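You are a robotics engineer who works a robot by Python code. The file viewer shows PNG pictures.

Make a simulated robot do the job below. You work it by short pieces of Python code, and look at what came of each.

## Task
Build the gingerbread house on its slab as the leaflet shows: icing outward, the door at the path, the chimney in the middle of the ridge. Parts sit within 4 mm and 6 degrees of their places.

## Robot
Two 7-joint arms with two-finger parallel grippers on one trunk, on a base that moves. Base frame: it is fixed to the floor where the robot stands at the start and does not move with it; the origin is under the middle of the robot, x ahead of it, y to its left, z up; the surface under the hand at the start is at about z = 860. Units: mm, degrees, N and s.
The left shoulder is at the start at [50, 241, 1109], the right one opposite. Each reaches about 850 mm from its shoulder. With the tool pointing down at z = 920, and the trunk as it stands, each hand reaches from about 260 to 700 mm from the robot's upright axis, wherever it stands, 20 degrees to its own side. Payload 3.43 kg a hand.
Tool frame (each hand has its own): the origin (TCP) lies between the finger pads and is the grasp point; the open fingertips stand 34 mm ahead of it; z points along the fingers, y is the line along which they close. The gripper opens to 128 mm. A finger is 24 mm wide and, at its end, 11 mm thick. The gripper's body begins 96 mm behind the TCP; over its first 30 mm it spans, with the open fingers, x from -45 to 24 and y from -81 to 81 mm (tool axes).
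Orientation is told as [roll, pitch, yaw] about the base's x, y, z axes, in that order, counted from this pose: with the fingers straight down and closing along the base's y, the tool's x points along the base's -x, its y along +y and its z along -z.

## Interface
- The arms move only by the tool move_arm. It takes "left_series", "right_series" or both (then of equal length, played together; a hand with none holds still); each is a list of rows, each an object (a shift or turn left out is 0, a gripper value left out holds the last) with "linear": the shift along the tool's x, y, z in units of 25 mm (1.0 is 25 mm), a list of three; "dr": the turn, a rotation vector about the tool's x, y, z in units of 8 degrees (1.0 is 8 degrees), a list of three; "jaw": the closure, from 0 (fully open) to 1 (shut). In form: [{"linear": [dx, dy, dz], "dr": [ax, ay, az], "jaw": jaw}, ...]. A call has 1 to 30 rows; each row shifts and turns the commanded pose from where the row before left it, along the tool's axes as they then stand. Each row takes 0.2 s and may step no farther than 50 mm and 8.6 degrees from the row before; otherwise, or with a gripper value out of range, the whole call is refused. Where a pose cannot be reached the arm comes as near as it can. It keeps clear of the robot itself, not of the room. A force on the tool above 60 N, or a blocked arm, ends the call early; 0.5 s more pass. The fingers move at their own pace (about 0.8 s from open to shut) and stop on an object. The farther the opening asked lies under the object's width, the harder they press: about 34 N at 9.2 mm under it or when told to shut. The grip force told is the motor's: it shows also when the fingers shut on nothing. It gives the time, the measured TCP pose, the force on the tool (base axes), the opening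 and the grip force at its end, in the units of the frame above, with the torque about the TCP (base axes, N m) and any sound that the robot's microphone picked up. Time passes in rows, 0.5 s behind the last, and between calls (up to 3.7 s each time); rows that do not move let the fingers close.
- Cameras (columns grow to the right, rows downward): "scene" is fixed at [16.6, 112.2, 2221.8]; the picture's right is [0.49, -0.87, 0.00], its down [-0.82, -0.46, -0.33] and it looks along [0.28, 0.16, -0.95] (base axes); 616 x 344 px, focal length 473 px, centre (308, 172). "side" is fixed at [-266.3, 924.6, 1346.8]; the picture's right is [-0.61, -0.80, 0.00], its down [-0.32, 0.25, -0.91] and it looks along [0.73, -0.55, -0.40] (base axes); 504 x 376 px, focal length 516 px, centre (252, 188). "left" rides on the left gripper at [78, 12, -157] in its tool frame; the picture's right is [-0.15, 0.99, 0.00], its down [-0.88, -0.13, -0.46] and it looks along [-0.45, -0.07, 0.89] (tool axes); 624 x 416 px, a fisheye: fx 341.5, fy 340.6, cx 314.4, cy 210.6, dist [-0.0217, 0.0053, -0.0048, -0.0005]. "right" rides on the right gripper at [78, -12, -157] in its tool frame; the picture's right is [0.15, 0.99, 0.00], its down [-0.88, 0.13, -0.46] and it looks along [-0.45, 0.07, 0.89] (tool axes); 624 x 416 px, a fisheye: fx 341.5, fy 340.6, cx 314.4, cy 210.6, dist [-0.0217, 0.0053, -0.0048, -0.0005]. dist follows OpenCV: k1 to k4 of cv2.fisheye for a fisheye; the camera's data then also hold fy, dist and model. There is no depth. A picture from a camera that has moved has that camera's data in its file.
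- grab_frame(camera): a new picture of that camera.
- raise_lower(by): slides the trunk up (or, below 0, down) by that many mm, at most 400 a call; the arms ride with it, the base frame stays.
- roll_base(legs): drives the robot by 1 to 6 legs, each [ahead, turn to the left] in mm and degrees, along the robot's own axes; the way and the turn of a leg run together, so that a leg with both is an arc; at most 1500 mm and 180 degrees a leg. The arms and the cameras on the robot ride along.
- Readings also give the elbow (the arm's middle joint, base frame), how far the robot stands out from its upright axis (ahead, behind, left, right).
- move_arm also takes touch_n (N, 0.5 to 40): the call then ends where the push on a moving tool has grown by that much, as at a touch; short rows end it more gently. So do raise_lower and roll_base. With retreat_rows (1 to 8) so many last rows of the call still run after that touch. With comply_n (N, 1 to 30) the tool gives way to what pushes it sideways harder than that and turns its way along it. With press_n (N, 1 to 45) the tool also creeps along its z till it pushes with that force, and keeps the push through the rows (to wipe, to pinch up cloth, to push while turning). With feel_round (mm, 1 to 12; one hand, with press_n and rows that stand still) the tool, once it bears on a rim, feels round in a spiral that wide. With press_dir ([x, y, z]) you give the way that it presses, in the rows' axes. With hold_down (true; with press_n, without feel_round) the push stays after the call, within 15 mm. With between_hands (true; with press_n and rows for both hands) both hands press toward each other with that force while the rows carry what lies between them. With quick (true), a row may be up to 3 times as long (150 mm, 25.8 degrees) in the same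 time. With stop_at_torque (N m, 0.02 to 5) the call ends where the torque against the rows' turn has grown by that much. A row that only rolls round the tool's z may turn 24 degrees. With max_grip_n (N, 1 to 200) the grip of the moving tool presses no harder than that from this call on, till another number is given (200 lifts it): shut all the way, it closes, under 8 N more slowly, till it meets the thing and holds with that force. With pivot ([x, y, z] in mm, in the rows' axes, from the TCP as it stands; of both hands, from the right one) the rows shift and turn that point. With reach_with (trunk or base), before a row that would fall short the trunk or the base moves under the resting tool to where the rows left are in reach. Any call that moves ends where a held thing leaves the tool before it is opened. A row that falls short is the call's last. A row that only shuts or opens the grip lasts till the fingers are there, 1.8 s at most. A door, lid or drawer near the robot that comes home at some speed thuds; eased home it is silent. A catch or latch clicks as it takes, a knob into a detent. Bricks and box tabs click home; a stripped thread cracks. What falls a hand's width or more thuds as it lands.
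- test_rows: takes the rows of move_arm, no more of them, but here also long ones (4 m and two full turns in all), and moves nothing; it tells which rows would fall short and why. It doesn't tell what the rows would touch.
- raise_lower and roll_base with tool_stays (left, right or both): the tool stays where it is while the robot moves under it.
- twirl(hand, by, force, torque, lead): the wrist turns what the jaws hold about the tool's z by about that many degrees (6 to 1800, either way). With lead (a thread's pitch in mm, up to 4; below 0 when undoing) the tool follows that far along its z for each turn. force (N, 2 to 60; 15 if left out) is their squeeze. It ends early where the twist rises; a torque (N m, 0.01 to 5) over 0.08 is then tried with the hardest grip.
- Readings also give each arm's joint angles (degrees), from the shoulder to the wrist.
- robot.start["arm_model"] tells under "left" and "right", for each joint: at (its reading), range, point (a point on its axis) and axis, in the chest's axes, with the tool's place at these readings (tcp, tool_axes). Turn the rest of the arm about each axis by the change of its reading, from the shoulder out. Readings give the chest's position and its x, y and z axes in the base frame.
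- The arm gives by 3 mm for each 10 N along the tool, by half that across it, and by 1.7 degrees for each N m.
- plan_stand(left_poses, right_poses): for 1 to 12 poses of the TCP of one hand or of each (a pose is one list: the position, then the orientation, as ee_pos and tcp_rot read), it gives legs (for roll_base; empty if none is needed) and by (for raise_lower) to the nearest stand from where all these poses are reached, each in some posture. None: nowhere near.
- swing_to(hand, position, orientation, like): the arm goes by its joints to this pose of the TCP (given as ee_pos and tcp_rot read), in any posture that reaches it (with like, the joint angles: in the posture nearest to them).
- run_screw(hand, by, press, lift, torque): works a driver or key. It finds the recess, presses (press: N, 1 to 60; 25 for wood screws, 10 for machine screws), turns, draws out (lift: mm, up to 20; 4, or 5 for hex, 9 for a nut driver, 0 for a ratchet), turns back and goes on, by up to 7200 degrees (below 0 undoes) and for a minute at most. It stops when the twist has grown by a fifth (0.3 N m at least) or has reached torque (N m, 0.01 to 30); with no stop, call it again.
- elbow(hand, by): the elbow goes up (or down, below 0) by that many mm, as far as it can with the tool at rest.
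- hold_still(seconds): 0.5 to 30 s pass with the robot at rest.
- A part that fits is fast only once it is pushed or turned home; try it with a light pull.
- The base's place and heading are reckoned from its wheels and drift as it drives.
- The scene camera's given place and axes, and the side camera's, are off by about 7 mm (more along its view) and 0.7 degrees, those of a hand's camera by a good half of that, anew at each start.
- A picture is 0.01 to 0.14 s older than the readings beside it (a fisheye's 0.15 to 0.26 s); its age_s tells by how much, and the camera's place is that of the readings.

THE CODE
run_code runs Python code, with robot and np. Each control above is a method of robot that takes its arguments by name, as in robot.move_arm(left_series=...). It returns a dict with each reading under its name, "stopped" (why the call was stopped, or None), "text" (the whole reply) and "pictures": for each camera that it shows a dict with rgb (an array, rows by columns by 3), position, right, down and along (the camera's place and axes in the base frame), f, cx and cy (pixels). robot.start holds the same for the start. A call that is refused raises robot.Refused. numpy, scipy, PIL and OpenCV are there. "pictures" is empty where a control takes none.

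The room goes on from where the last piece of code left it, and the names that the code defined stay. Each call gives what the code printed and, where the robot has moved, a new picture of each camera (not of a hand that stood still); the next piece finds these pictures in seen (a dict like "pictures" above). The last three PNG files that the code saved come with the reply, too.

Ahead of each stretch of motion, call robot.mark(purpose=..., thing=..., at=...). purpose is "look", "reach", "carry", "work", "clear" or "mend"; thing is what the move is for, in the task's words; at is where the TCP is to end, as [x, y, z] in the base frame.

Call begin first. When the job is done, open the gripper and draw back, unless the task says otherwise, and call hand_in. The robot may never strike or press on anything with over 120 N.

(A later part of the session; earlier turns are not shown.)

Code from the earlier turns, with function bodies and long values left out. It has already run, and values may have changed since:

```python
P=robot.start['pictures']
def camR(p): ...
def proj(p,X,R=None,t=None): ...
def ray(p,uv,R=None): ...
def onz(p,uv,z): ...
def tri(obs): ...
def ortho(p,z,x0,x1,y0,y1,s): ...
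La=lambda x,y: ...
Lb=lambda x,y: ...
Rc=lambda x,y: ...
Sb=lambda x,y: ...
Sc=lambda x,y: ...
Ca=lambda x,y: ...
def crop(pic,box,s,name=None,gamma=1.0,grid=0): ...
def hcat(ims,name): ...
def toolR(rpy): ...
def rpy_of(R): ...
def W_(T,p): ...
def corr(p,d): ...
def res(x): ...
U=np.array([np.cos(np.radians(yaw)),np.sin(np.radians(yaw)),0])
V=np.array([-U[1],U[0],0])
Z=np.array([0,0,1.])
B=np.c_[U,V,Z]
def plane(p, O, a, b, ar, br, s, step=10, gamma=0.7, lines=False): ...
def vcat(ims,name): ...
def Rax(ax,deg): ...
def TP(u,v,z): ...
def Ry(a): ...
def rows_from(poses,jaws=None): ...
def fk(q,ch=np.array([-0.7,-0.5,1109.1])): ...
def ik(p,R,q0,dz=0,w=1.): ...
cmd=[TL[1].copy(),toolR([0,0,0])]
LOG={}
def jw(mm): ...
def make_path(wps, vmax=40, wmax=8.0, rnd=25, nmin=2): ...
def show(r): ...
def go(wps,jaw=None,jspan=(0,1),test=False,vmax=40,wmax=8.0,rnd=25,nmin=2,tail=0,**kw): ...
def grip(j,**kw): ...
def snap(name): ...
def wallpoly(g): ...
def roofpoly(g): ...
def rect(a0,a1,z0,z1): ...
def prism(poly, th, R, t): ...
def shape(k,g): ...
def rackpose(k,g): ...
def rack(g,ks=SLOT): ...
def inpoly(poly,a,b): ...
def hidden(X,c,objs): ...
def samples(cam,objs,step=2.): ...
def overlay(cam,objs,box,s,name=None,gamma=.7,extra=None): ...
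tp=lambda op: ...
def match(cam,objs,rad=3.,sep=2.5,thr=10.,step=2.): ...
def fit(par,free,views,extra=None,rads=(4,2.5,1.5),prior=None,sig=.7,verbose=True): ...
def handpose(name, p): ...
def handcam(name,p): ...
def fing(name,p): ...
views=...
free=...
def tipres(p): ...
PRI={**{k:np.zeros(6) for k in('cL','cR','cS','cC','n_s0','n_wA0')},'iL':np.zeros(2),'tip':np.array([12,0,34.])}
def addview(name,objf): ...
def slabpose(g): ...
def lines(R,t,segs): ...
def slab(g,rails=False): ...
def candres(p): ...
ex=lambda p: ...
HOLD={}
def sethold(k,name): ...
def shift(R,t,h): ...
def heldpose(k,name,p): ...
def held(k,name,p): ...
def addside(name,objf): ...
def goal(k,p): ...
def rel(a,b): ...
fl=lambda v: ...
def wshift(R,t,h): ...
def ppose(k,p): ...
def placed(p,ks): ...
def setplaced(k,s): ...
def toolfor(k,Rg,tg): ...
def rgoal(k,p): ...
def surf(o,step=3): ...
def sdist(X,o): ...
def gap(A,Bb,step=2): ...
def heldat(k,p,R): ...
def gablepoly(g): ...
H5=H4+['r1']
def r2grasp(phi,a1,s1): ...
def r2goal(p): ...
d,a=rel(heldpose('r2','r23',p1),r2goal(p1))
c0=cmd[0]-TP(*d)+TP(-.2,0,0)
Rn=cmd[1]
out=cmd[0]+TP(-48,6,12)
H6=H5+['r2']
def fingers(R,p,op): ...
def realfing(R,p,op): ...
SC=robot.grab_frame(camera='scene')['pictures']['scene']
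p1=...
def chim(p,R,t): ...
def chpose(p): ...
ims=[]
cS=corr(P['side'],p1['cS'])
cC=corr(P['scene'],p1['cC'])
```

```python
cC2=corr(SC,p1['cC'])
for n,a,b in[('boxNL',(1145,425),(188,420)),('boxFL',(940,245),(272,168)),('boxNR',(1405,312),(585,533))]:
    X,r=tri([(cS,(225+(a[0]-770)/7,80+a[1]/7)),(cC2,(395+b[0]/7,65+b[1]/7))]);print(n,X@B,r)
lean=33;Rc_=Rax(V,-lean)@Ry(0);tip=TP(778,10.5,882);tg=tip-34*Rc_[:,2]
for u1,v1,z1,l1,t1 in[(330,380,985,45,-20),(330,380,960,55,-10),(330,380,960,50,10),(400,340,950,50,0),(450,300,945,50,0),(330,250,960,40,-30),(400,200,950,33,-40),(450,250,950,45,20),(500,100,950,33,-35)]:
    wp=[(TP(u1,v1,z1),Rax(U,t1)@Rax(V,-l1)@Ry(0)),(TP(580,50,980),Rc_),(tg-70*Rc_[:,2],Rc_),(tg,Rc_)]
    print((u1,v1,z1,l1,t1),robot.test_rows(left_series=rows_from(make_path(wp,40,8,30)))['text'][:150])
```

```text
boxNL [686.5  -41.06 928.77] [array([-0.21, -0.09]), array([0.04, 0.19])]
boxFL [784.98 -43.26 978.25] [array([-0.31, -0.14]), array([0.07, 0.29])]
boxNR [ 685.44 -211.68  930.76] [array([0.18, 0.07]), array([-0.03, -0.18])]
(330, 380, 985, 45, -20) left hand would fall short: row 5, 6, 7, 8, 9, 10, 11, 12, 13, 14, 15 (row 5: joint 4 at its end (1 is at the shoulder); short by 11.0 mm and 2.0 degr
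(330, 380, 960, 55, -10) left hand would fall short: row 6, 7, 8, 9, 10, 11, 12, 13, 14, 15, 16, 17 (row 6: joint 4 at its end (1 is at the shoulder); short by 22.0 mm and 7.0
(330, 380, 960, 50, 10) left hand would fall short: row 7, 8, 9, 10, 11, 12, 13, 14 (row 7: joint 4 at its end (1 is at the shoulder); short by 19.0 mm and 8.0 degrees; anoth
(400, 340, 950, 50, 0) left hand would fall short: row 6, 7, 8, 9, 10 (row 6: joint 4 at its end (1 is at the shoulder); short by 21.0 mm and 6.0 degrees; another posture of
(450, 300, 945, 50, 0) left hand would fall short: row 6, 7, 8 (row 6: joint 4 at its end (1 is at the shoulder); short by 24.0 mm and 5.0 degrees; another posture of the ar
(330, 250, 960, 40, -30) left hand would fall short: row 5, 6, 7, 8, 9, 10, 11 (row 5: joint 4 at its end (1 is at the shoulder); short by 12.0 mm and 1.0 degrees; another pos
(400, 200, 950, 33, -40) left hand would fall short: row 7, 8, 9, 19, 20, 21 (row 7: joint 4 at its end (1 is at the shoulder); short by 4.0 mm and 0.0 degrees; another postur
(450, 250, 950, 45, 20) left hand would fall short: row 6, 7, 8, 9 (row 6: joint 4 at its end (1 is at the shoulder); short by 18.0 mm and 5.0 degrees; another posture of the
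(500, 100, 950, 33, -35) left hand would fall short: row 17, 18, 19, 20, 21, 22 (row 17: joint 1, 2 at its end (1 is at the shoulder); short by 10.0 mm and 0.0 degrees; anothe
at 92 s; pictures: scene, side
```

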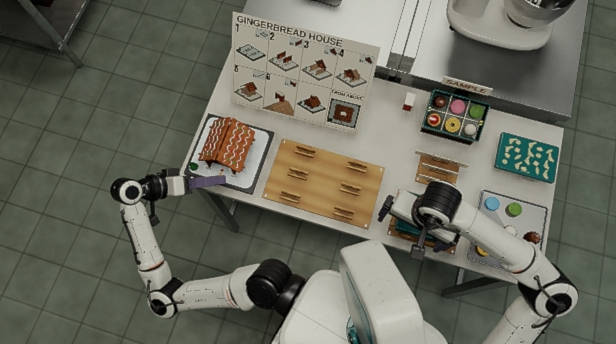

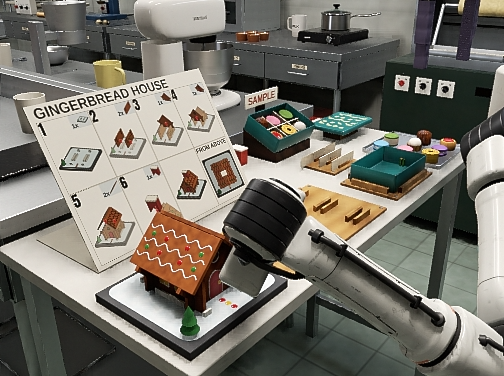

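```python
OB={**placed(p1,H6),'leaf':prism(np.array([(618,863),(780,1127),(790,863)]),430,B@Rax(Z,-90),TP(0,348,0)),
'box':prism(np.array([(685,863),(685,930),(786,980),(815,1030),(815,863)]),172,B@Rax(Z,-90),TP(0,-126,0)),
'rack':prism(rect(25,355,860,884),200,B,TP(447,0,0)),'tree':prism(rect(563,592,860,935),28,B,TP(372,0,0))}
cands={}
for a in[(345,370,965,35,-42),(360,350,960,40,-38),(350,380,975,36,-42)]:
  for b in[(520,250,950,50,-10),(540,220,955,48,0),(520,200,960,45,-15),(540,200,970,50,-10),(540,240,945,42,0)]:
    W_l=[(TP(*w[:3]),Rax(U,w[4])@Rax(V,-w[3])@Ry(0)) for w in(a,b)]
    wp=W_l+[(TP(630,30,985),Rax(V,-38)@Ry(0)),(tg-60*Rc_[:,2],Rc_),(tg,Rc_)];ps=make_path(wp,36,7,40);cands[a,b]=wp
    t=robot.test_rows(left_series=rows_from(ps))['text'][:130];print(a,b,len(ps),t)
    if 'every' in t: print([gap(realfing(R,p,40),OB,8)[0] for p,R in ps])
```

```text
(345, 370, 965, 35, -42) (520, 250, 950, 50, -10) 24 every row is in reach
[34.5, 30.0, 24.1, 21.9, 33.7, 32.8, 30.7, 30.3, 29.8, 29.7, 31.1, 33.9, 41.7, 53.0, 53.0, 42.8, 42.3, 58.4, 47.1, 29.6, 20.9, 10.7, 10.5, 10.5]
(345, 370, 965, 35, -42) (540, 220, 955, 48, 0) 23 left hand would fall short: row 17, 18, 19, 20, 21, 22 (row 17: joint 1, 2 at its end (1 is at the shoulder); short by 12.0 mm and
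(345, 370, 965, 35, -42) (520, 200, 960, 45, -15) 23 left hand would fall short: row 17, 18, 19, 20, 21, 22 (row 17: joint 1, 2 at its end (1 is at the shoulder); short by 12.0 mm and
(345, 370, 965, 35, -42) (540, 200, 970, 50, -10) 23 left hand would fall short: row 17, 18, 19, 20, 21, 22 (row 17: joint 1, 2 at its end (1 is at the shoulder); short by 12.0 mm and
(345, 370, 965, 35, -42) (540, 240, 945, 42, 0) 24 left hand would fall short: row 18, 19, 20, 21, 22, 23 (row 18: joint 1, 2 at its end (1 is at the shoulder); short by 19.0 mm and
(360, 350, 960, 40, -38) (520, 250, 950, 50, -10) 24 every row is in reach
[34.5, 28.8, 20.4, 15.3, 31.3, 30.8, 29.2, 28.8, 28.8, 29.1, 30.9, 33.9, 41.8, 53.1, 53.0, 42.8, 42.4, 58.5, 47.1, 29.6, 20.9, 10.7, 10.5, 10.5]
(360, 350, 960, 40, -38) (540, 220, 955, 48, 0) 23 left hand would fall short: row 7, 8 (row 7: joint 4 at its end (1 is at the shoulder); short by 11.0 mm and 2.0 degrees; another 
(360, 350, 960, 40, -38) (520, 200, 960, 45, -15) 23 left hand would fall short: row 8, 9 (row 8: joint 4 at its end (1 is at the shoulder); short by 35.0 mm and 4.0 degrees; another 
(360, 350, 960, 40, -38) (540, 200, 970, 50, -10) 23 left hand would fall short: row 7, 8, 9 (row 7: joint 4 at its end (1 is at the shoulder); short by 11.0 mm and 2.0 degrees; anoth
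(360, 350, 960, 40, -38) (540, 240, 945, 42, 0) 24 left hand would fall short: row 18, 19, 20, 21, 22, 23 (row 18: joint 1, 2 at its end (1 is at the shoulder); short by 19.0 mm and
(350, 380, 975, 36, -42) (520, 250, 950, 50, -10) 23 every row is in reach
[34.5, 28.7, 20.7, 21.4, 32.3, 28.1, 37.1, 34.6, 32.6, 31.3, 32.9, 38.0, 48.7, 56.2, 45.7, 40.3, 55.1, 50.9, 31.0, 22.9, 10.8, 10.5, 10.5]
(350, 380, 975, 36, -42) (540, 220, 955, 48, 0) 23 left hand would fall short: row 17, 18, 19, 20, 21, 22 (row 17: joint 1, 2 at its end (1 is at the shoulder); short by 14.0 mm and
(350, 380, 975, 36, -42) (520, 200, 960, 45, -15) 23 left hand would fall short: row 17, 18, 19, 20, 21, 22 (row 17: joint 1, 2 at its end (1 is at the shoulder); short by 14.0 mm and
(350, 380, 975, 36, -42) (540, 200, 970, 50, -10) 23 left hand would fall short: row 17, 18, 19, 20, 21, 22 (row 17: joint 1, 2 at its end (1 is at the shoulder); short by 14.0 mm and
(350, 380, 975, 36, -42) (540, 240, 945, 42, 0) 24 left hand would fall short: row 18, 19, 20, 21, 22, 23 (row 18: joint 1, 2 at its end (1 is at the shoulder); short by 20.0 mm and
at 92 s; pictures: scene, side
```

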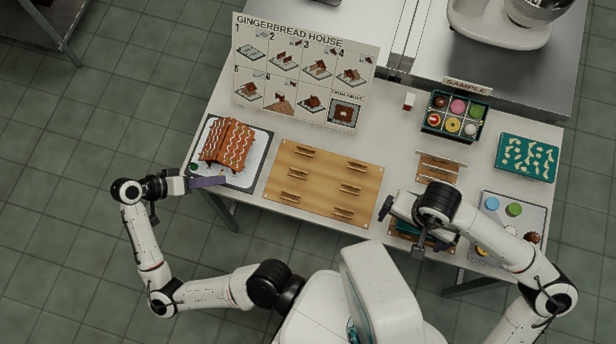

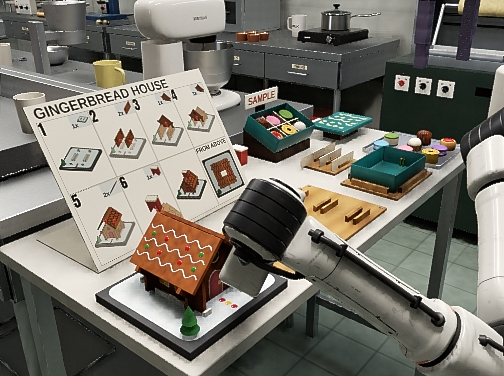

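```python
tip=TP(781.5,10.5,886);tg=tip-34*Rc_[:,2]
def mk(ws): return [(TP(*w[:3]),Rax(U,w[4])@Rax(V,-w[3])@Ry(0)) for w in ws]
ridge=TP(p1['su']+.2,p1['sv']-.7,p1['sz']+106.2+7*2**.5-19)
Rp_=Rax(Z,90.2)@Rc_;pp=ridge+Rax(Z,90.2)@(tg-chpose(p1)[1]);print(pp@B)
for ws in([(330,375,970,35,-42),(520,258,948,52,-10)],[(330,375,970,35,-42),(520,270,948,54,-10)],[(330,375,970,35,-42),(520,250,950,50,-10)],[(330,380,970,35,-42),(525,280,950,54,-12)]):
    wp=mk(ws)+[(TP(635,30,985),Rax(V,-38)@Ry(0)),(tg-50*Rc_[:,2],Rc_),(tg,Rc_)];ps=make_path(wp,36,7,40)
    print(ws,robot.test_rows(left_series=rows_from(ps+[(tg+TP(-40,0,70),Rc_),(TP(560,90,1020),Rax(Z,20)@Rc_),(pp+TP(0,-40,45),Rp_),(pp,Rp_),(pp-60*Rp_[:,2],Rp_)]))['text'][:230])
    print([gap(realfing(R,p,20 if i<12 else 42),OB,8)[0] for i,(p,R) in enumerate(ps)])
print(gap(realfing(Rp_,pp,27),placed(p1,H6)))
```

```text
[ 450.4   480.12 1026.45]
[(330, 375, 970, 35, -42), (520, 258, 948, 52, -10)] left hand would fall short: row 26, 27, 28 (row 26: joint 3, 6 at its end (1 is at the shoulder); short by 12.0 mm and 2.0 degrees; another posture of the arm reaches the last pose; with reach_with the robot looks for a place from
[32.6, 31.5, 29.9, 37.5, 47.7, 42.2, 34.5, 36.5, 34.2, 32.3, 32.2, 34.2, 40.9, 52.7, 51.4, 41.1, 36.3, 52.4, 49.0, 30.4, 21.3, 10.0, 9.5, 9.5]
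[(330, 375, 970, 35, -42), (520, 270, 948, 54, -10)] left hand would fall short: row 26, 27, 28 (row 26: joint 3, 6 at its end (1 is at the shoulder); short by 12.0 mm and 2.0 degrees; another posture of the arm reaches the last pose; with reach_with the robot looks for a place from
[32.6, 31.5, 29.9, 37.6, 47.7, 42.0, 32.8, 36.5, 34.3, 32.6, 33.3, 36.0, 43.4, 55.1, 50.5, 40.5, 35.2, 51.4, 49.7, 30.6, 21.7, 10.0, 9.5, 9.5]
[(330, 375, 970, 35, -42), (520, 250, 950, 50, -10)] left hand would fall short: row 26, 27, 28 (row 26: joint 3, 6 at its end (1 is at the shoulder); short by 12.0 mm and 2.0 degrees; another posture of the arm reaches the last pose; with reach_with the robot looks for a place from
[32.6, 31.5, 29.9, 37.4, 47.9, 42.6, 35.9, 37.4, 35.4, 33.7, 33.1, 35.0, 40.3, 51.8, 52.6, 41.9, 37.4, 53.1, 48.6, 30.2, 21.1, 10.0, 9.5, 9.5]
[(330, 380, 970, 35, -42), (525, 280, 950, 54, -12)] left hand would fall short: row 26, 27, 28 (row 26: joint 3, 6 at its end (1 is at the shoulder); short by 12.0 mm and 2.0 degrees; another posture of the arm reaches the last pose; with reach_with the robot looks for a place from
[32.6, 31.4, 29.7, 36.5, 45.9, 38.2, 27.8, 36.9, 35.2, 33.8, 34.8, 39.1, 46.9, 57.6, 48.2, 38.9, 33.5, 50.4, 50.2, 30.8, 21.9, 10.0, 9.5, 9.5]
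(4.7, 'f-1', 'r2')
at 92 s; pictures: scene, side
```

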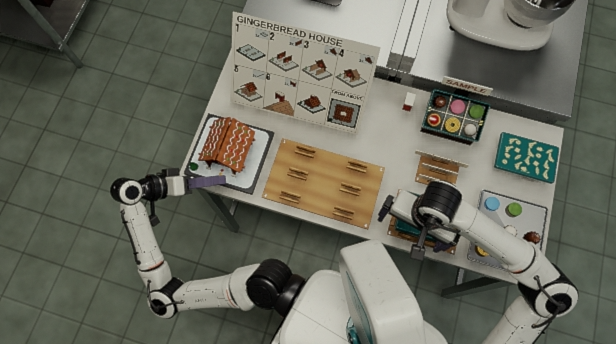

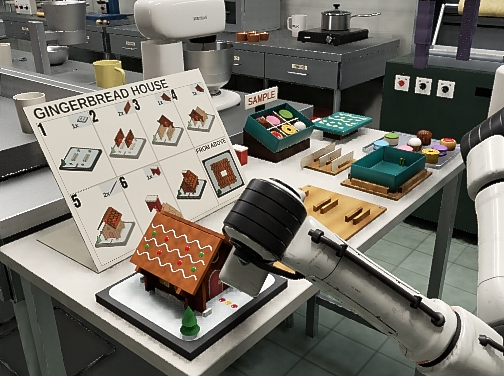

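```python
ws=[(330,375,970,35,-42),(520,265,950,53,-10)]
wp=mk(ws)+[(TP(635,30,985),Rax(V,-38)@Ry(0)),(tg-50*Rc_[:,2],Rc_),(tg,Rc_)];ps=make_path(wp,36,7,40)
Rp2=Rax(Z,-89.8)@Rc_;pp2=ridge+Rax(Z,-89.8)@(tg-chpose(p1)[1])
print(robot.test_rows(left_series=rows_from(ps+[(tg+TP(-40,0,70),Rc_),(TP(560,90,1020),Rax(Z,-20)@Rc_),(pp2+TP(0,-40,45),Rp2),(pp2+TP(0,0,40),Rp2),(pp2,Rp2),(pp2-50*Rp2[:,2],Rp2)]))['text'])
for dz in(0,80,115):
  for R,p in((Rp_,pp),(Rp2,pp2)):
    q=np.array([120,60,-110,90,90,-90,60.])
    for o in(TP(0,-40,45),TP(0,0,40),0*U,-50*R[:,2]):
        q,e,el=ik(p+o,R,q,dz);print(dz,q.round(0),round(e,1))
```

```text
left hand would fall short: row 26, 27, 28 (row 26: joint 6 at its end (1 is at the shoulder); short by 28.0 mm and 5.0 degrees; another posture of the arm reaches the last pose; with reach_with the robot looks for a place from which the rows are in reach)
0 [ 162.   67. -147.  106.   87. -115.  122.] 10.7
0 [ 162.   72. -147.  101.   80. -115.  114.] 21.1
0 [ 159.   77. -147.  106.   76. -115.  117.] 11.4
0 [ 162.   69. -147.  104.   85. -115.  120.] 14.3
0 [   9.  111.   -9.   66.  142. -104.  -96.] 0.0
0 [  -0.  112.   -7.   55.  144. -108. -106.] 0.0
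0 [   5.  108.  -12.   59.  141. -104. -106.] 0.0
0 [ -11.  113.   -3.   44.  146. -112. -113.] 0.0
80 [ 147.   77. -138.  113.   77. -115.  127.] 0.0
80 [ 156.   83. -146.  111.   71. -115.  119.] 0.1
80 [ 120.   87. -114.  112.   66. -113.  121.] 0.0
80 [ 149.   79. -140.  112.   75. -115.  125.] 0.0
80 [ 26. 102. -26.  73. 133. -98. -96.] 0.0
80 [  11.  104.  -18.   62.  137. -100. -106.] 0.0
80 [  13.  102.  -25.   64.  137.  -95. -108.] 0.0
80 [  -2.  104.   -9.   53.  139. -103. -112.] 0.0
115 [ 131.   81. -126.  114.   72. -114.  129.] 0.0
115 [ 121.   87. -115.  112.   66. -114.  120.] 0.0
115 [ 107.   87. -107.  112.   63. -109.  123.] 0.0
115 [ 128.   83. -123.  114.   70. -114.  126.] 0.0
115 [ 48.  98. -47.  74. 127. -97. -96.] 0.0
115 [  18.  100.  -25.   63.  133.  -98. -106.] 0.0
115 [  19.   98.  -32.   64.  134.  -93. -109.] 0.0
115 [   1.  101.  -12.   54.  135. -100. -112.] 0.0
at 92 s; pictures: scene, side
```

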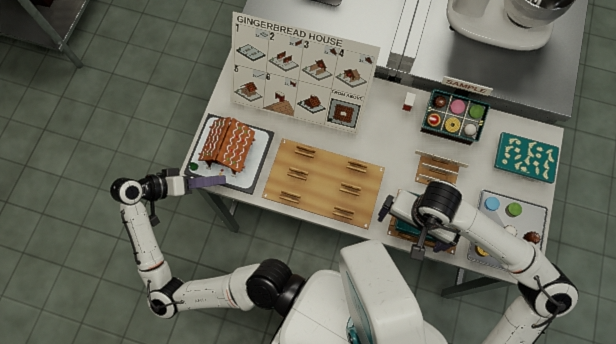

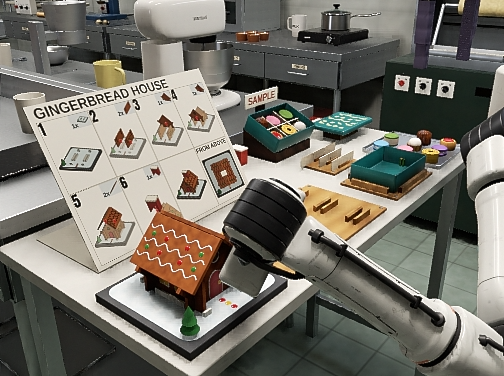

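```python
dzv=np.array([0,0,115.])
print(robot.test_rows(left_series=rows_from(ps+[(TP(560,90,1040)-dzv,Rax(Z,20)@Rc_),(pp+TP(0,-40,40)-dzv,Rp_),(pp+TP(0,0,30)-dzv,Rp_),(pp-dzv,Rp_),(pp-50*Rp_[:,2]-dzv,Rp_)]))['text'])
robot.mark(purpose='reach',thing='chimney',at=fl(tg))
wp=mk(ws)+[(TP(635,30,985),Rax(V,-38)@Ry(0)),(tg-42*Rc_[:,2],Rc_)]
t=robot.test_rows(left_series=rows_from(make_path(wp,32,6.5,40)+[(tg,Rc_)]))['text'];print(t);assert 'every' in t
r=go(wp,jaw=jw(42),jspan=(.5,.8),vmax=32,wmax=6.5,rnd=40,tail=2)
snap('c0')
p1['n_c0']=np.zeros(6)
overlay(handcam('c0',p1),{**chim(p1,*chpose(p1)),**fing('c0',p1)},(240,80,400,240),6,'a.png')
```

```text
every row is in reach
every row is in reach
26 rows: left hand would fall short: row 20, 21, 22, 23, 24 (row 20: joint 1, 2 at its end (1 is at the shoulder); short by 17.0 mm and 1.0 degrees; another posture of the arm reaches the last pose; with reach_with the robot looks for a place from which the rows are in reach)
Traceback (most recent call last):
  File "code55", line 7, in <module>
    r=go(wp,jaw=jw(42),jspan=(.5,.8),vmax=32,wmax=6.5,rnd=40,tail=2)
  File "code13", line 39, in go
    if 'every row' not in t: raise RuntimeError('reach')
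                             ^^^^^^^^^^^^^^^^^^^^^^^^^^^
RuntimeError: reach
at 92 s; pictures: scene, side
```

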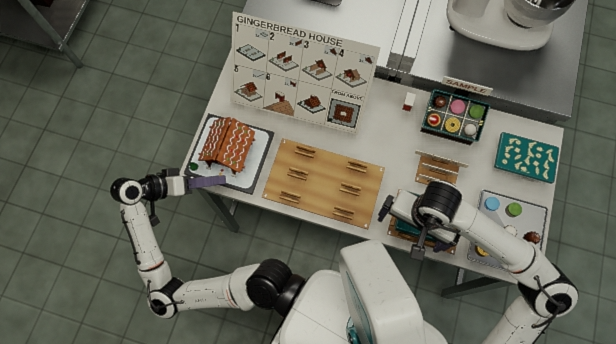

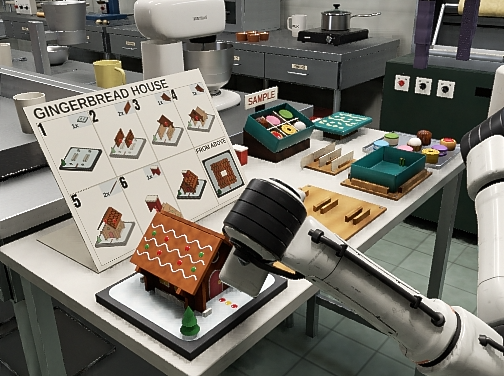

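```python
def tst(ws,back,vm,wm,tail):
    wp=mk(ws)+[(TP(635,30,985),Rax(V,-38)@Ry(0)),(tg-50*Rc_[:,2],Rc_)]+([(tg-back*Rc_[:,2],Rc_)] if back<50 else [])
    rows=rows_from(make_path(wp,vm,wm,40))+[{'linear':[0,0,0]}]*tail
    if len(rows)>30: return 'L'
    t=robot.test_rows(left_series=rows)['text'];return 'ok' if 'every' in t else t.split('(')[1][:22]
for ws_ in(ws,[(330,380,970,35,-42),(525,280,950,54,-12)],[(335,380,965,38,-42),(540,290,945,58,-8)],[(335,380,965,38,-42),(545,270,950,58,0)],[(335,380,965,38,-42),(530,310,945,55,-10),(570,170,950,55,0)]):
    print(ws_,[tst(ws_,b,vm,wm,tl) for b,vm,wm,tl in[(50,32,6.5,0),(42,32,6.5,2),(30,32,6.5,2),(30,36,7,2),(0,32,6.5,2),(0,36,7,0)]])
```

```text
[(330, 375, 970, 35, -42), (520, 265, 950, 53, -10)] ['ok', 'ok', 'ok', 'ok', 'ok', 'ok']
[(330, 380, 970, 35, -42), (525, 280, 950, 54, -12)] ['ok', 'ok', 'ok', 'ok', 'ok', 'ok']
[(335, 380, 965, 38, -42), (540, 290, 945, 58, -8)] ['ok', 'ok', 'ok', 'ok', 'ok', 'ok']
[(335, 380, 965, 38, -42), (545, 270, 950, 58, 0)] ['ok', 'ok', 'ok', 'ok', 'ok', 'ok']
[(335, 380, 965, 38, -42), (530, 310, 945, 55, -10), (570, 170, 950, 55, 0)] ['ok', 'ok', 'ok', 'ok', 'ok', 'ok']
at 92 s; pictures: scene, side
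```

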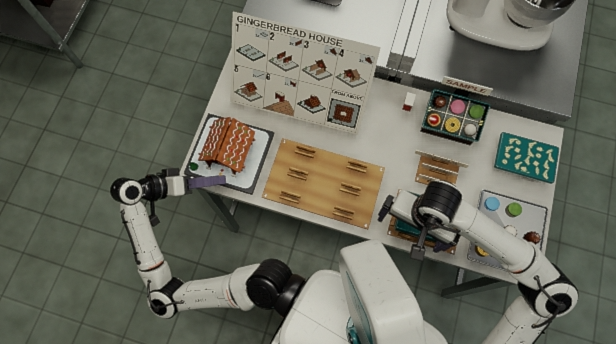

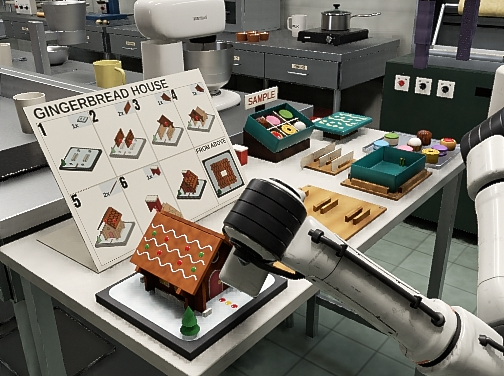

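```python
import io,contextlib
opts=[ws,[(330,380,970,35,-42),(525,280,950,54,-12)],[(335,380,965,38,-42),(540,290,945,58,-8)],[(335,380,965,38,-42),(545,270,950,58,0)],[(330,370,968,36,-42),(540,270,955,58,-6)]]
for ws_ in opts:
    wp=mk(ws_)+[(TP(635,30,985),Rax(V,-38)@Ry(0)),(tg-42*Rc_[:,2],Rc_)];o=[]
    for j,js,vm,wm in[(None,(0,1),32,6.5),(jw(42),(.5,.8),32,6.5),(jw(42),(.7,.9),32,6.5),(jw(42),(.5,.8),36,7),(jw(42),(.5,.8),30,6.5)]:
        f=io.StringIO()
        with contextlib.redirect_stdout(f): ps=go(wp,jaw=j,jspan=js,vmax=vm,wmax=wm,rnd=40,tail=2,test=True)
        o.append('ok' if 'every' in f.getvalue() else f.getvalue().split('(')[1][:22])
    print(ws_,o);print([gap(realfing(R,p,20 if i<12 else 42),OB,8)[0] for i,(p,R) in enumerate(ps)])
```

```text
[(330, 375, 970, 35, -42), (520, 265, 950, 53, -10)] ['ok', 'row 20: joint 1, 2 at ', 'row 20: joint 1, 2 at ', 'row 18: joint 1, 2 at ', 'row 22: joint 1, 2 at ']
[32.6, 31.7, 29.9, 33.5, 43.5, 45.6, 41.3, 33.6, 38.0, 36.3, 34.9, 33.8, 32.7, 34.5, 40.7, 49.4, 58.1, 49.6, 41.1, 35.1, 45.2, 60.3, 42.3, 29.5, 22.6, 11.5, 9.5]
[(330, 380, 970, 35, -42), (525, 280, 950, 54, -12)] ['ok', 'row 20: joint 1, 2 at ', 'row 20: joint 1, 2 at ', 'row 18: joint 1, 2 at ', 'row 22: joint 1, 2 at ']
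[32.6, 31.6, 29.8, 33.2, 41.6, 45.4, 36.1, 27.3, 35.1, 36.0, 34.6, 33.7, 32.6, 36.2, 43.8, 52.8, 54.3, 46.5, 38.8, 32.8, 43.3, 59.4, 42.8, 29.6, 22.8, 11.5, 9.5]
[(335, 380, 965, 38, -42), (540, 290, 945, 58, -8)] ['ok', 'ok', 'ok', 'ok', 'ok']
[32.6, 30.9, 27.6, 28.9, 37.2, 39.2, 33.1, 22.5, 28.4, 29.0, 31.4, 30.9, 33.1, 41.4, 49.9, 53.1, 46.7, 40.4, 34.2, 28.6, 39.9, 57.9, 43.7, 29.9, 23.1, 11.6, 9.5]
[(335, 380, 965, 38, -42), (545, 270, 950, 58, 0)] ['ok', 'row 20: joint 1, 2 at ', 'row 20: joint 1, 2 at ', 'row 18: joint 1, 2 at ', 'row 22: joint 1, 2 at ']
[32.6, 30.9, 27.6, 28.7, 37.2, 40.9, 36.1, 30.9, 36.8, 36.4, 36.4, 36.7, 38.3, 46.5, 54.6, 55.9, 49.0, 42.2, 35.4, 29.8, 41.3, 58.7, 43.0, 29.7, 22.9, 11.5, 9.5]
[(330, 370, 968, 36, -42), (540, 270, 955, 58, -6)] ['ok', 'row 20: joint 1, 2 at ', 'row 20: joint 1, 2 at ', 'row 18: joint 1, 2 at ', 'row 22: joint 1, 2 at ']
[32.6, 31.7, 29.9, 33.6, 44.8, 44.4, 42.1, 34.4, 40.2, 39.8, 39.7, 39.9, 39.5, 45.4, 53.0, 60.0, 52.6, 45.2, 37.8, 31.3, 41.3, 58.4, 43.5, 29.8, 23.0, 11.6, 9.5]
at 92 s; pictures: scene, side
```

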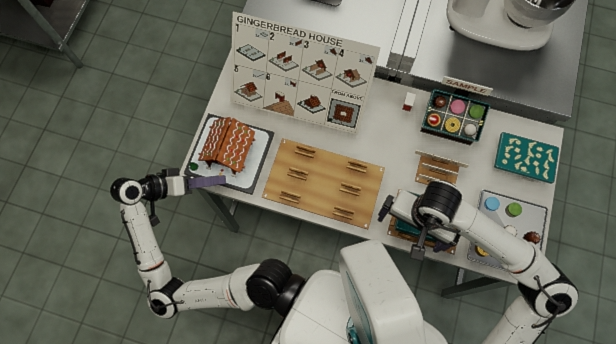

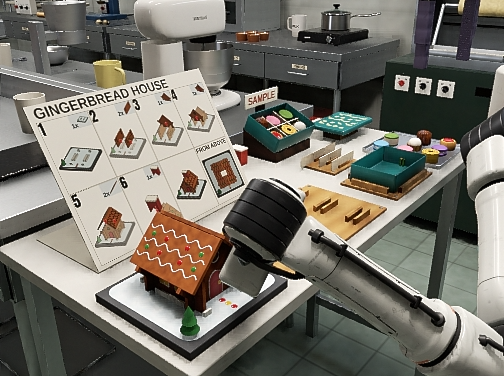

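```python
robot.mark(purpose='reach',thing='chimney',at=fl(tg))
wp=mk(opts[2])+[(TP(635,30,985),Rax(V,-38)@Ry(0)),(tg-42*Rc_[:,2],Rc_)]
r=go(wp,jaw=jw(42),jspan=(.5,.8),vmax=30,wmax=6.5,rnd=40,tail=2)
snap('c0')
p1['n_c0']=np.zeros(6)
overlay(handcam('c0',p1),{**chim(p1,*chpose(p1)),**fing('c0',p1)},(240,80,400,240),6,'a.png')
crop(LOG['c0']['side'],(110,170,270,330),7,'b.png',gamma=.6)
```

```text
28 rows: every row is in reach
t 97.5 stop None uvz [740.76  10.39 949.5 ] err [ 0.65 -0.11 -0.24] rot err [-0.25 -0.   -0.01] F [-0.42  0.4   0.2 ] M [-0.01 -0.03  0.01] open 43.0 0.0 q [74.4, 9.8, -45.0, 56.7, 28.6, -88.8, 40.4] chest [0.7, 0.9, 1107.9] [1.9, -1.5, 0.0]
["left joints allow a turn about the tool's z of: [220.0, -160.0]"]
c0 [  77.3    10.96 -155.66] [0.21 0.22 0.19]
at 98 s; pictures: scene, left, side, a.png, b.png
```

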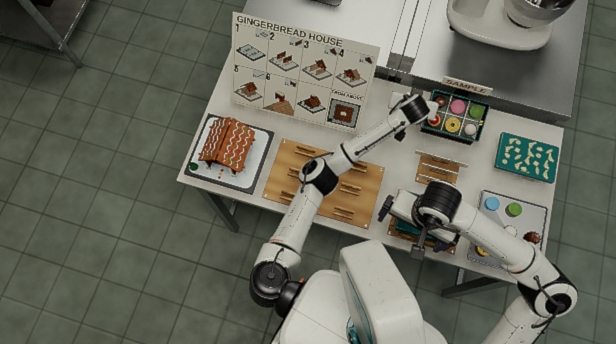

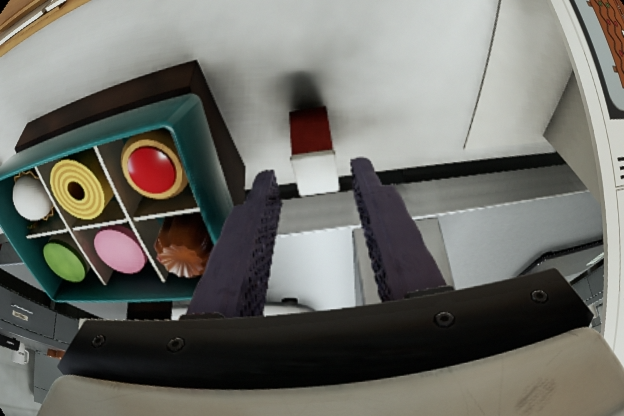

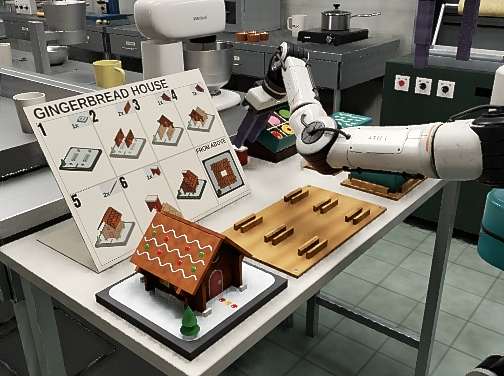

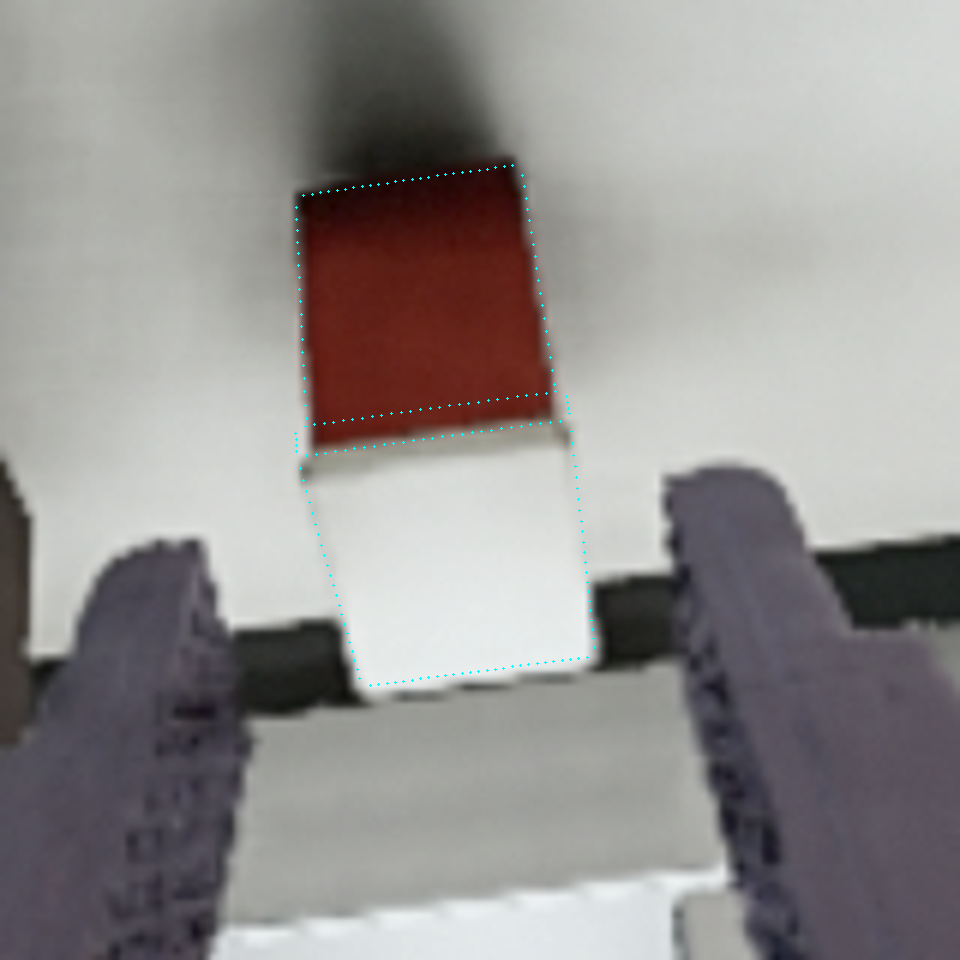

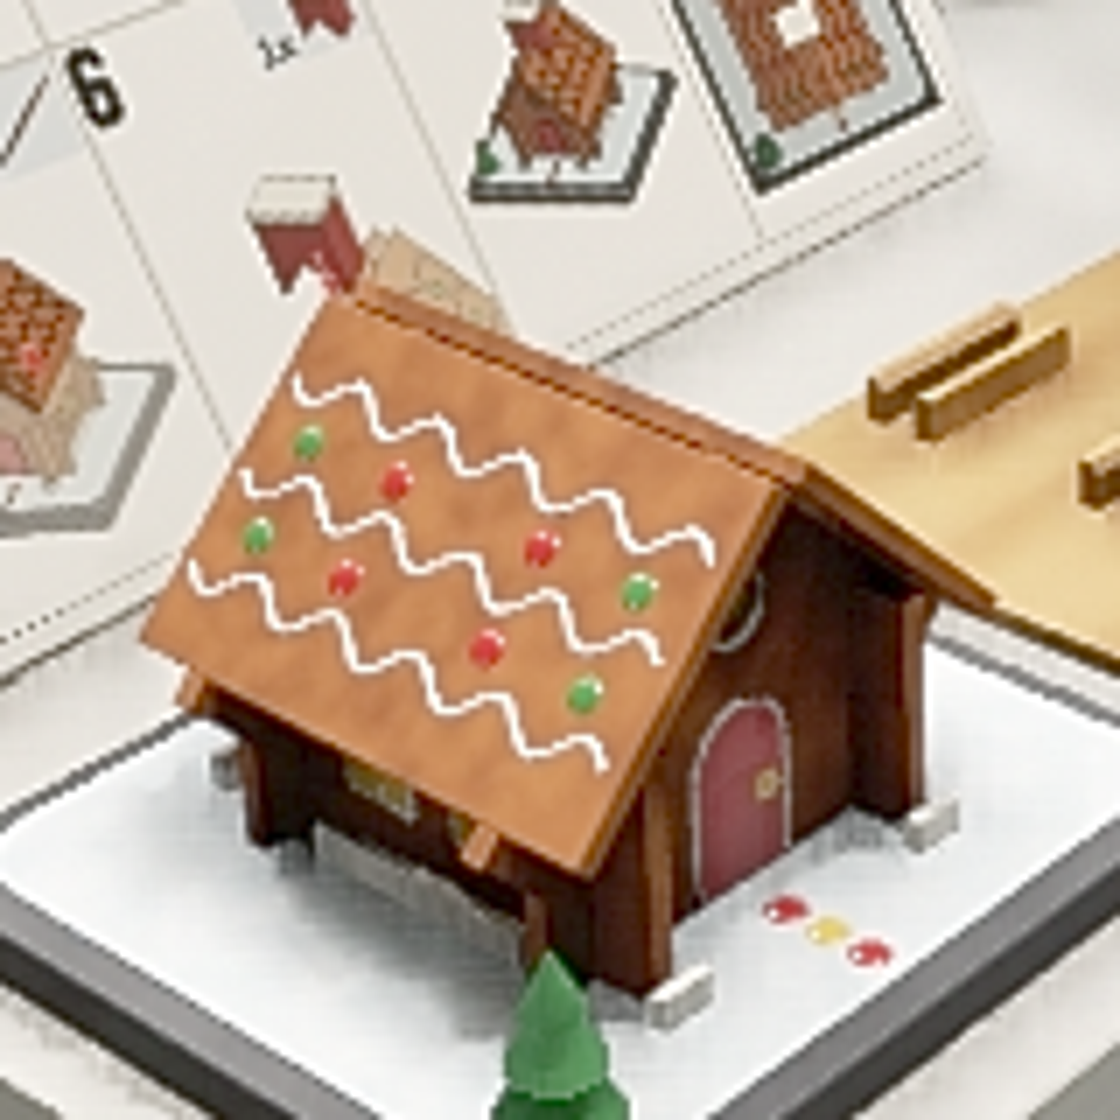

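```python
lf={'_leaf':prism(np.array([(618,863),(780,1127),(790,863)]),432,B@Rax(Z,-90),TP(0,348,0))}
cv=[lambda p,n=n:(handcam(n,p),{**chim(p,*chpose(p)),**fing(n,p),**lf}) for n in('c0','gB1','r22','r23','r25')]+[lambda p:(corr(P['side'],p['cS']),{**chim(p,*chpose(p)),**lf}),lambda p:(corr(SC,p['cC']),chim(p,*chpose(p)))]
p1['cd']=np.array([21,13,39,19,1,3.]);p1['cp']=np.array([775.5,10.5,862.5,0.])
p1=fit(p1,{'cd':[1.5,1,1.5,1.5,.3,.5],'cp':[2,2,1.5,2],'n_c0':[.6,.6,.6,.1,.1,.1]},cv,rads=(2.5,2,1.5))
overlay(*cv[0](p1),(260,90,370,210),6,'a.png')
print(rel(handpose('c0',p1),cmd[::-1]))
tg=chpose(p1)[1]+TP(6,0,23.5)-34*Rc_[:,2];print(tg@B)
r=go([(tg,Rc_)],vmax=12,tail=0)
r=grip(1.0,max_grip_n=15)
snap('c1');p1['n_c1']=np.zeros(6)
overlay(handcam('c1',p1),{**chim(p1,*chpose(p1)),**fing('c1',p1)},(240,80,400,260),5,'b.png')
```

```text
n,med [(109, 0.21), (49, 0.23), (25, 0.16), (40, 1.02), (42, 0.43), (39, 0.2), (43, 0.11)]
cd [19.54 12.95 40.98 17.66  1.11  3.66] +- [0.22 0.09 0.32 1.11 0.11 0.22]
cp [775.1   11.82 861.28   0.12] +- [0.4  0.28 0.34 0.3 ]
n_c0 [ 0.34  1.3   0.29  0.06 -0.01  0.01] +- [0.45 0.28 0.4  0.1  0.1  0.1 ]
(array([ 1.28,  1.14, -0.64]), array([-0.03,  0.09,  0.08]))
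[762.58  11.82 913.3 ]
t 99.2 stop None uvz [762.61  12.39 911.9 ] err [ 0.03  0.57 -1.4 ] rot err [-0.17 -0.    0.04] F [ 0.93 -0.41 -0.3 ] M [-0.02  0.01 -0.01] open 43.0 0.1 q [73.6, 7.8, -45.4, 48.0, 27.5, -81.0, 38.1] chest [0.7, 0.9, 1107.9] [1.9, -1.5, 0.0]
["left joints allow a turn about the tool's z of: [220.0, -150.0]"]
t 100.5 stop None uvz [762.82  12.85 911.5 ] err [ 0.24  1.03 -1.8 ] rot err [-0.17 -0.    0.04] F [ 0.39  0.84 -0.1 ] M [ 0.01 -0.    0.02] open 27.3 12.6 q [73.6, 7.8, -45.3, 47.9, 27.5, -81.0, 38.1] chest [0.7, 0.9, 1107.9] [1.9, -1.5, 0.0]
["left joints allow a turn about the tool's z of: [220.0, -150.0]"]
c1 [  76.03   11.77 -155.3 ] [0.04 0.19 0.13]
at 101 s; pictures: scene, left, side, a.png, b.png
```

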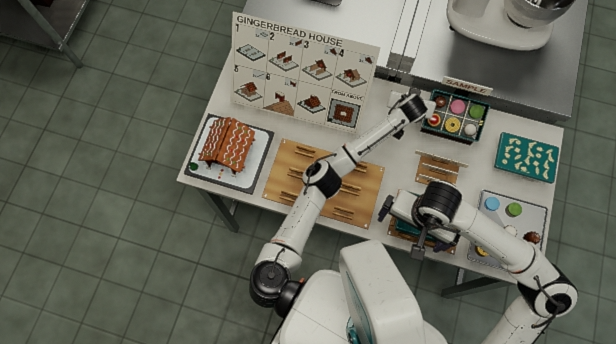

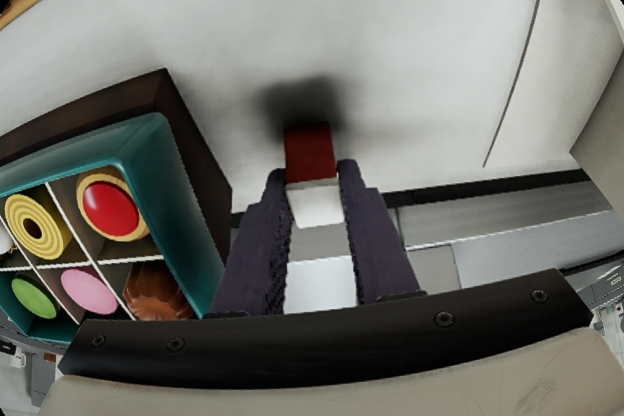

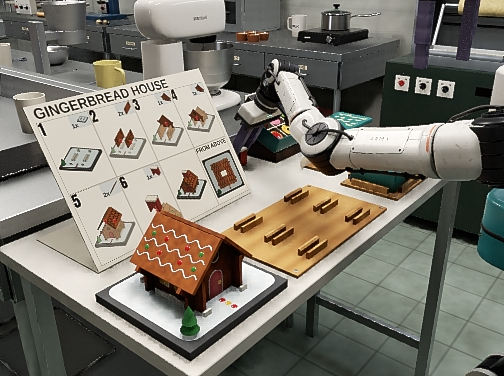

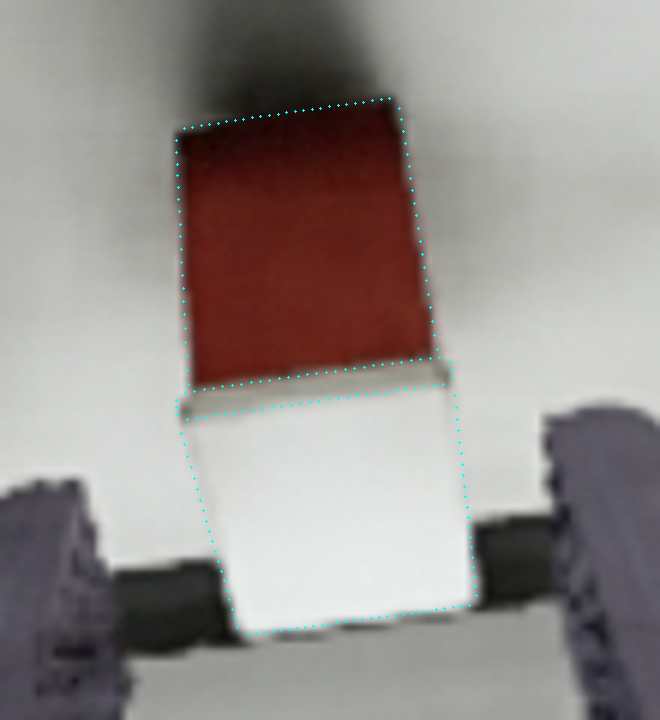

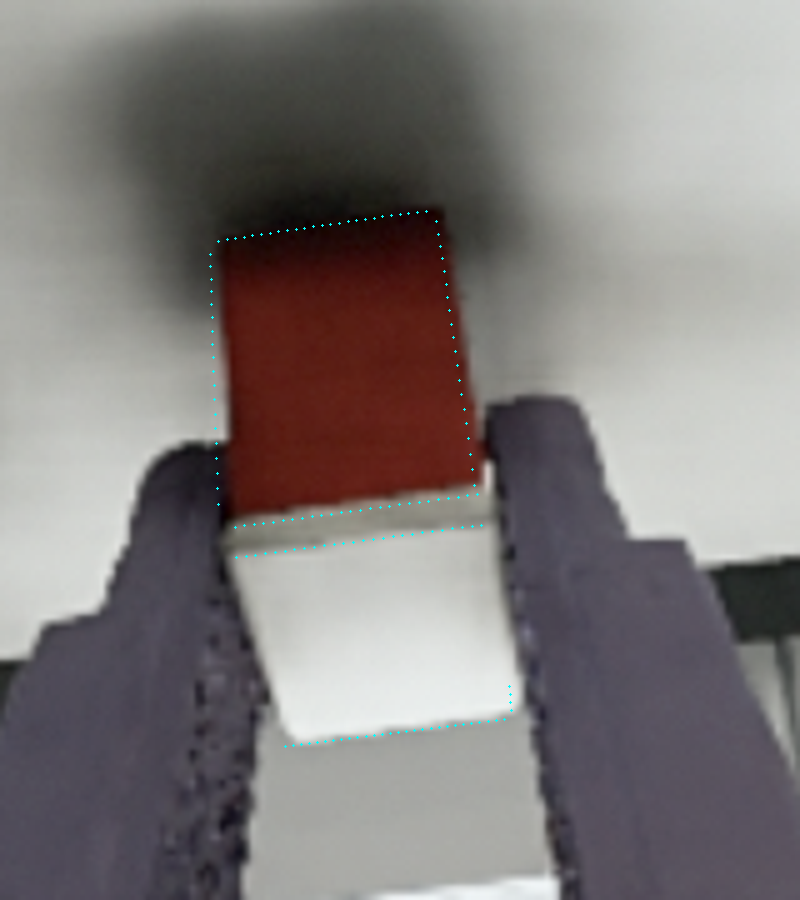

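```python
R,t=handpose('c1',p1);Rk,tk=chpose(p1);HOLD['ch']=(R.T@Rk,R.T@(tk-t));p1['h_ch']=np.zeros(6);PRI['h_ch']=np.zeros(6);free['h_ch']=[1.5,.7,.7,.3,1,.5]
hch=lambda n,p:chim(p,*heldpose('ch',n,p))
p1=fit(p1,{'h_ch':free['h_ch']},[lambda p:(handcam('c1',p),{**hch('c1',p),**fing('c1',p)})],rads=(3,2,1.5),prior=PRI)
sv_=lambda p:(corr(LOG['c0']['side'],p['cS']),{**slab(p),**placed(p,H6)})
p1=fit(p1,{k:free[k] for k in('p_r1','p_r2','p_gD','n_r25')},[sv_,views[-2],lambda p:(corr(seen['scene'],p['cC']),{**slab(p),**placed(p,H6)})],rads=(2,1.5),prior=PRI)
def chgoal(p):
    R,t=slabpose(p);return R,t+R@np.array([.2,(p['p_r1'][1]+p['p_r2'][1])/2,p['gh']+p['rt']*2**.5+(p['p_r1'][2]+p['p_r2'][2])/2-p['cd'][3]])
pg,Rg_=toolfor('ch',*chgoal(p1));print(pg@B,B.T@Rg_,gap(realfing(Rg_,pg,27),placed(p1,H6)))
robot.mark(purpose='carry',thing='chimney',at=fl(pg))
r=robot.raise_lower(by=115);cmd[0]=cmd[0]+[0,0,115];show(r);LOG['last']=r
wp=[(TP(600,45,1040),Rax(Z,12)@Rc_),(TP(480,300,1065),Rax(Z,70)@Rc_),(pg+TP(0,-22,42),Rg_),(pg+TP(0,0,14),Rg_)]
ps=go(wp,vmax=32,wmax=6.5,rnd=40,tail=2,test=True)
def chat(p,R):
    Rh,th=shift(*HOLD['ch'],p1['h_ch']);return chim(p1,R@Rh,p+R@th)
print([(gap(realfing(R,p,27),OB,8)[0],gap(chat(p,R),OB,6)[0]) for p,R in ps])
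```

```text
n,med [(75, 0.25)]
h_ch [-0.96 -0.35 -0.35  0.09 -0.76  0.13] +- [0.22 0.47 0.29 0.2  0.37 0.41]
n,med [(553, 0.1), (336, 0.2), (364, 0.15)]
p_r1 [ 0.29 -0.76  1.14 -0.15 -0.37  0.26] +- [0.36 0.22 0.26 0.4  0.2  0.19]
p_r2 [ 1.19  0.07  1.02  0.15 -0.05  0.36] +- [0.7  0.37 0.46 0.26 0.27 0.27]
p_gD [ 0.88 -1.28  0.09 -0.   -0.09  0.12] +- [0.32 0.2  0.23 0.09 0.58 0.22]
n_r25 [ 0.62 -1.02 -0.14  0.07 -0.07 -0.02] +- [0.24 0.22 0.25 0.07 0.15 0.1 ]
[ 450.66  482.21 1026.11] [[-0.01 -1.   -0.01]
 [-0.84 -0.    0.54]
 [-0.54  0.01 -0.84]] (4.9, 'f-1', 'r2')
t 102.5 stop None uvz [ 763.74   12.85 1025.1 ] err [ 1.16  1.03 -3.2 ] rot err [-0.17 -0.    0.04] F [ 0.17  0.78 -0.6 ] M [-0.03  0.04  0.01] open 27.4 12.4 q [74.0, 8.0, -46.8, 47.5, 28.6, -80.4, 38.6] chest [0.2, 0.8, 1224.1] [1.9, -1.5, 0.0]
24 rows: every row is in reach
[(28.7, 38.6), (36.1, 41.6), (51.2, 49.7), (67.3, 62.8), (75.3, 77.6), (80.7, 82.1), (88.4, 82.3), (96.3, 82.1), (100.1, 84.8), (103.6, 92.1), (115.7, 105.6), (128.6, 119.4), (137.6, 122.2), (140.4, 125.0), (143.2, 127.8), (145.1, 125.2), (125.1, 106.1), (104.2, 84.6), (83.4, 63.2), (64.5, 40.6), (43.9, 24.8), (28.0, 13.2), (18.1, 10.0)]
at 102 s; pictures: scene, right, left, side
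```

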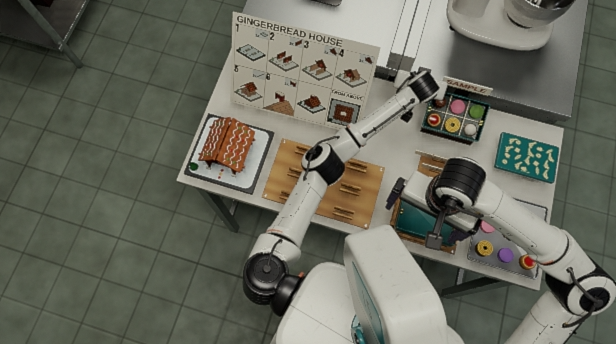

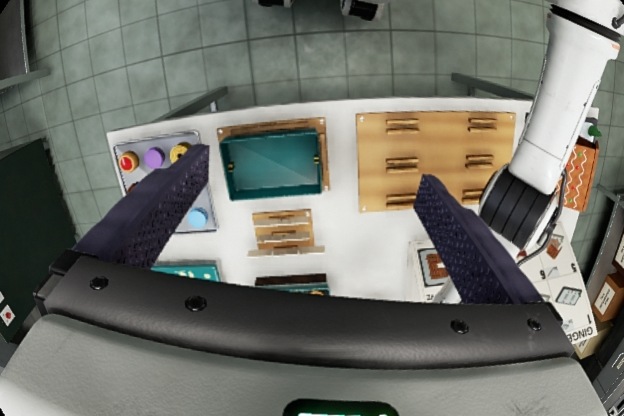

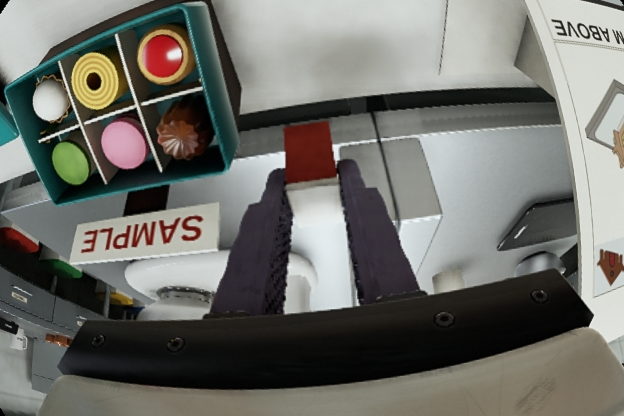

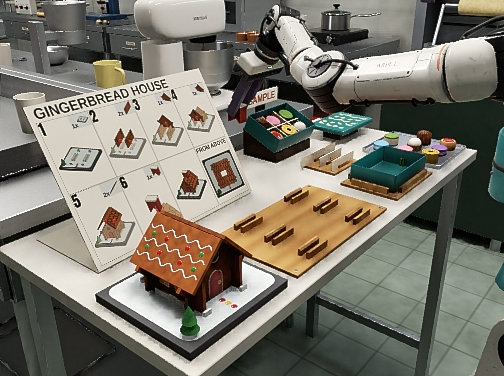

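```python
wp=[(TP(600,45,1040),Rax(Z,12)@Rc_),(TP(480,300,1072),Rax(Z,70)@Rc_),(pg+TP(0,-10,52),Rg_),(pg+TP(0,-.5,14),Rg_)]
ps=make_path(wp,32,6.5,35);print([gap(chat(p,R),OB,6)[0] for p,R in ps])
r=go(wp,vmax=32,wmax=6.5,rnd=35,tail=2)
snap('c3')
addview('c3',lambda p:{**slab(p),**placed(p,H6),**hch('c3',p)});addside('c3',lambda p:{**slab(p),**placed(p,H6),**hch('c3',p)})
free['n_c3']=[1,1,1,.2,.2,.2]
p1=fit(p1,{k:free[k] for k in('n_c3','h_ch','p_r1','p_r2')},views[-2:],rads=(4,2,1.5),prior=PRI)
print(rel(heldpose('ch','c3',p1),chgoal(p1)));print(rel(handpose('c3',p1),cmd[::-1]))
overlay(*views[-2](p1),(140,0,470,290),4,'a.png',gamma=.8)
overlay(*views[-1](p1),(110,150,270,320),7,'b.png')
```

```text
[38.6, 41.6, 49.4, 62.0, 76.4, 82.1, 83.5, 82.8, 85.3, 90.7, 104.1, 117.9, 125.9, 129.4, 132.9, 136.1, 119.0, 98.4, 77.8, 57.2, 41.0, 31.8, 16.8, 9.8]
25 rows: every row is in reach
t 107.6 stop None uvz [ 450.7   483.83 1038.9 ] err [ 0.04  2.12 -1.21] rot err [-0.08  0.05 -0.14] F [-0.1   0.02 -0.6 ] M [ 0.02 -0.01  0.  ] open 27.4 12.8 q [117.5, 87.2, -115.9, 111.5, 64.6, -110.3, 121.2] chest [-0.1, 0.8, 1223.8] [1.9, -1.5, 0.0]
["left joints allow a turn about the tool's z of: [290.0, -50.0]"]
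c3 [  78.03   10.24 -156.74] [0.05 0.27 0.14]
n,med [(279, 0.21), (543, 0.1)]
n_c3 [ 0.64  1.06 -0.72  0.04  0.18  0.08] +- [0.29 0.35 0.19 0.16 0.09 0.11]
h_ch [-0.65 -0.15 -0.34  0.28 -0.71 -0.3 ] +- [0.24 0.29 0.19 0.19 0.41 0.39]
p_r1 [-0.13 -0.45  1.54  0.18 -0.11  0.32] +- [0.42 0.49 0.46 0.44 0.2  0.2 ]
p_r2 [ 1.17 -0.49  1.86 -0.25 -0.39 -0.29] +- [0.24 0.29 0.34 0.28 0.22 0.22]
(array([ 1.01,  2.76, 11.21]), array([ 0.12,  0.42, -0.38]))
(array([ 1.04,  2.99, -2.17]), array([-0.07,  0.37,  0.05]))
at 108 s; pictures: scene, left, side, a.png, b.png
```

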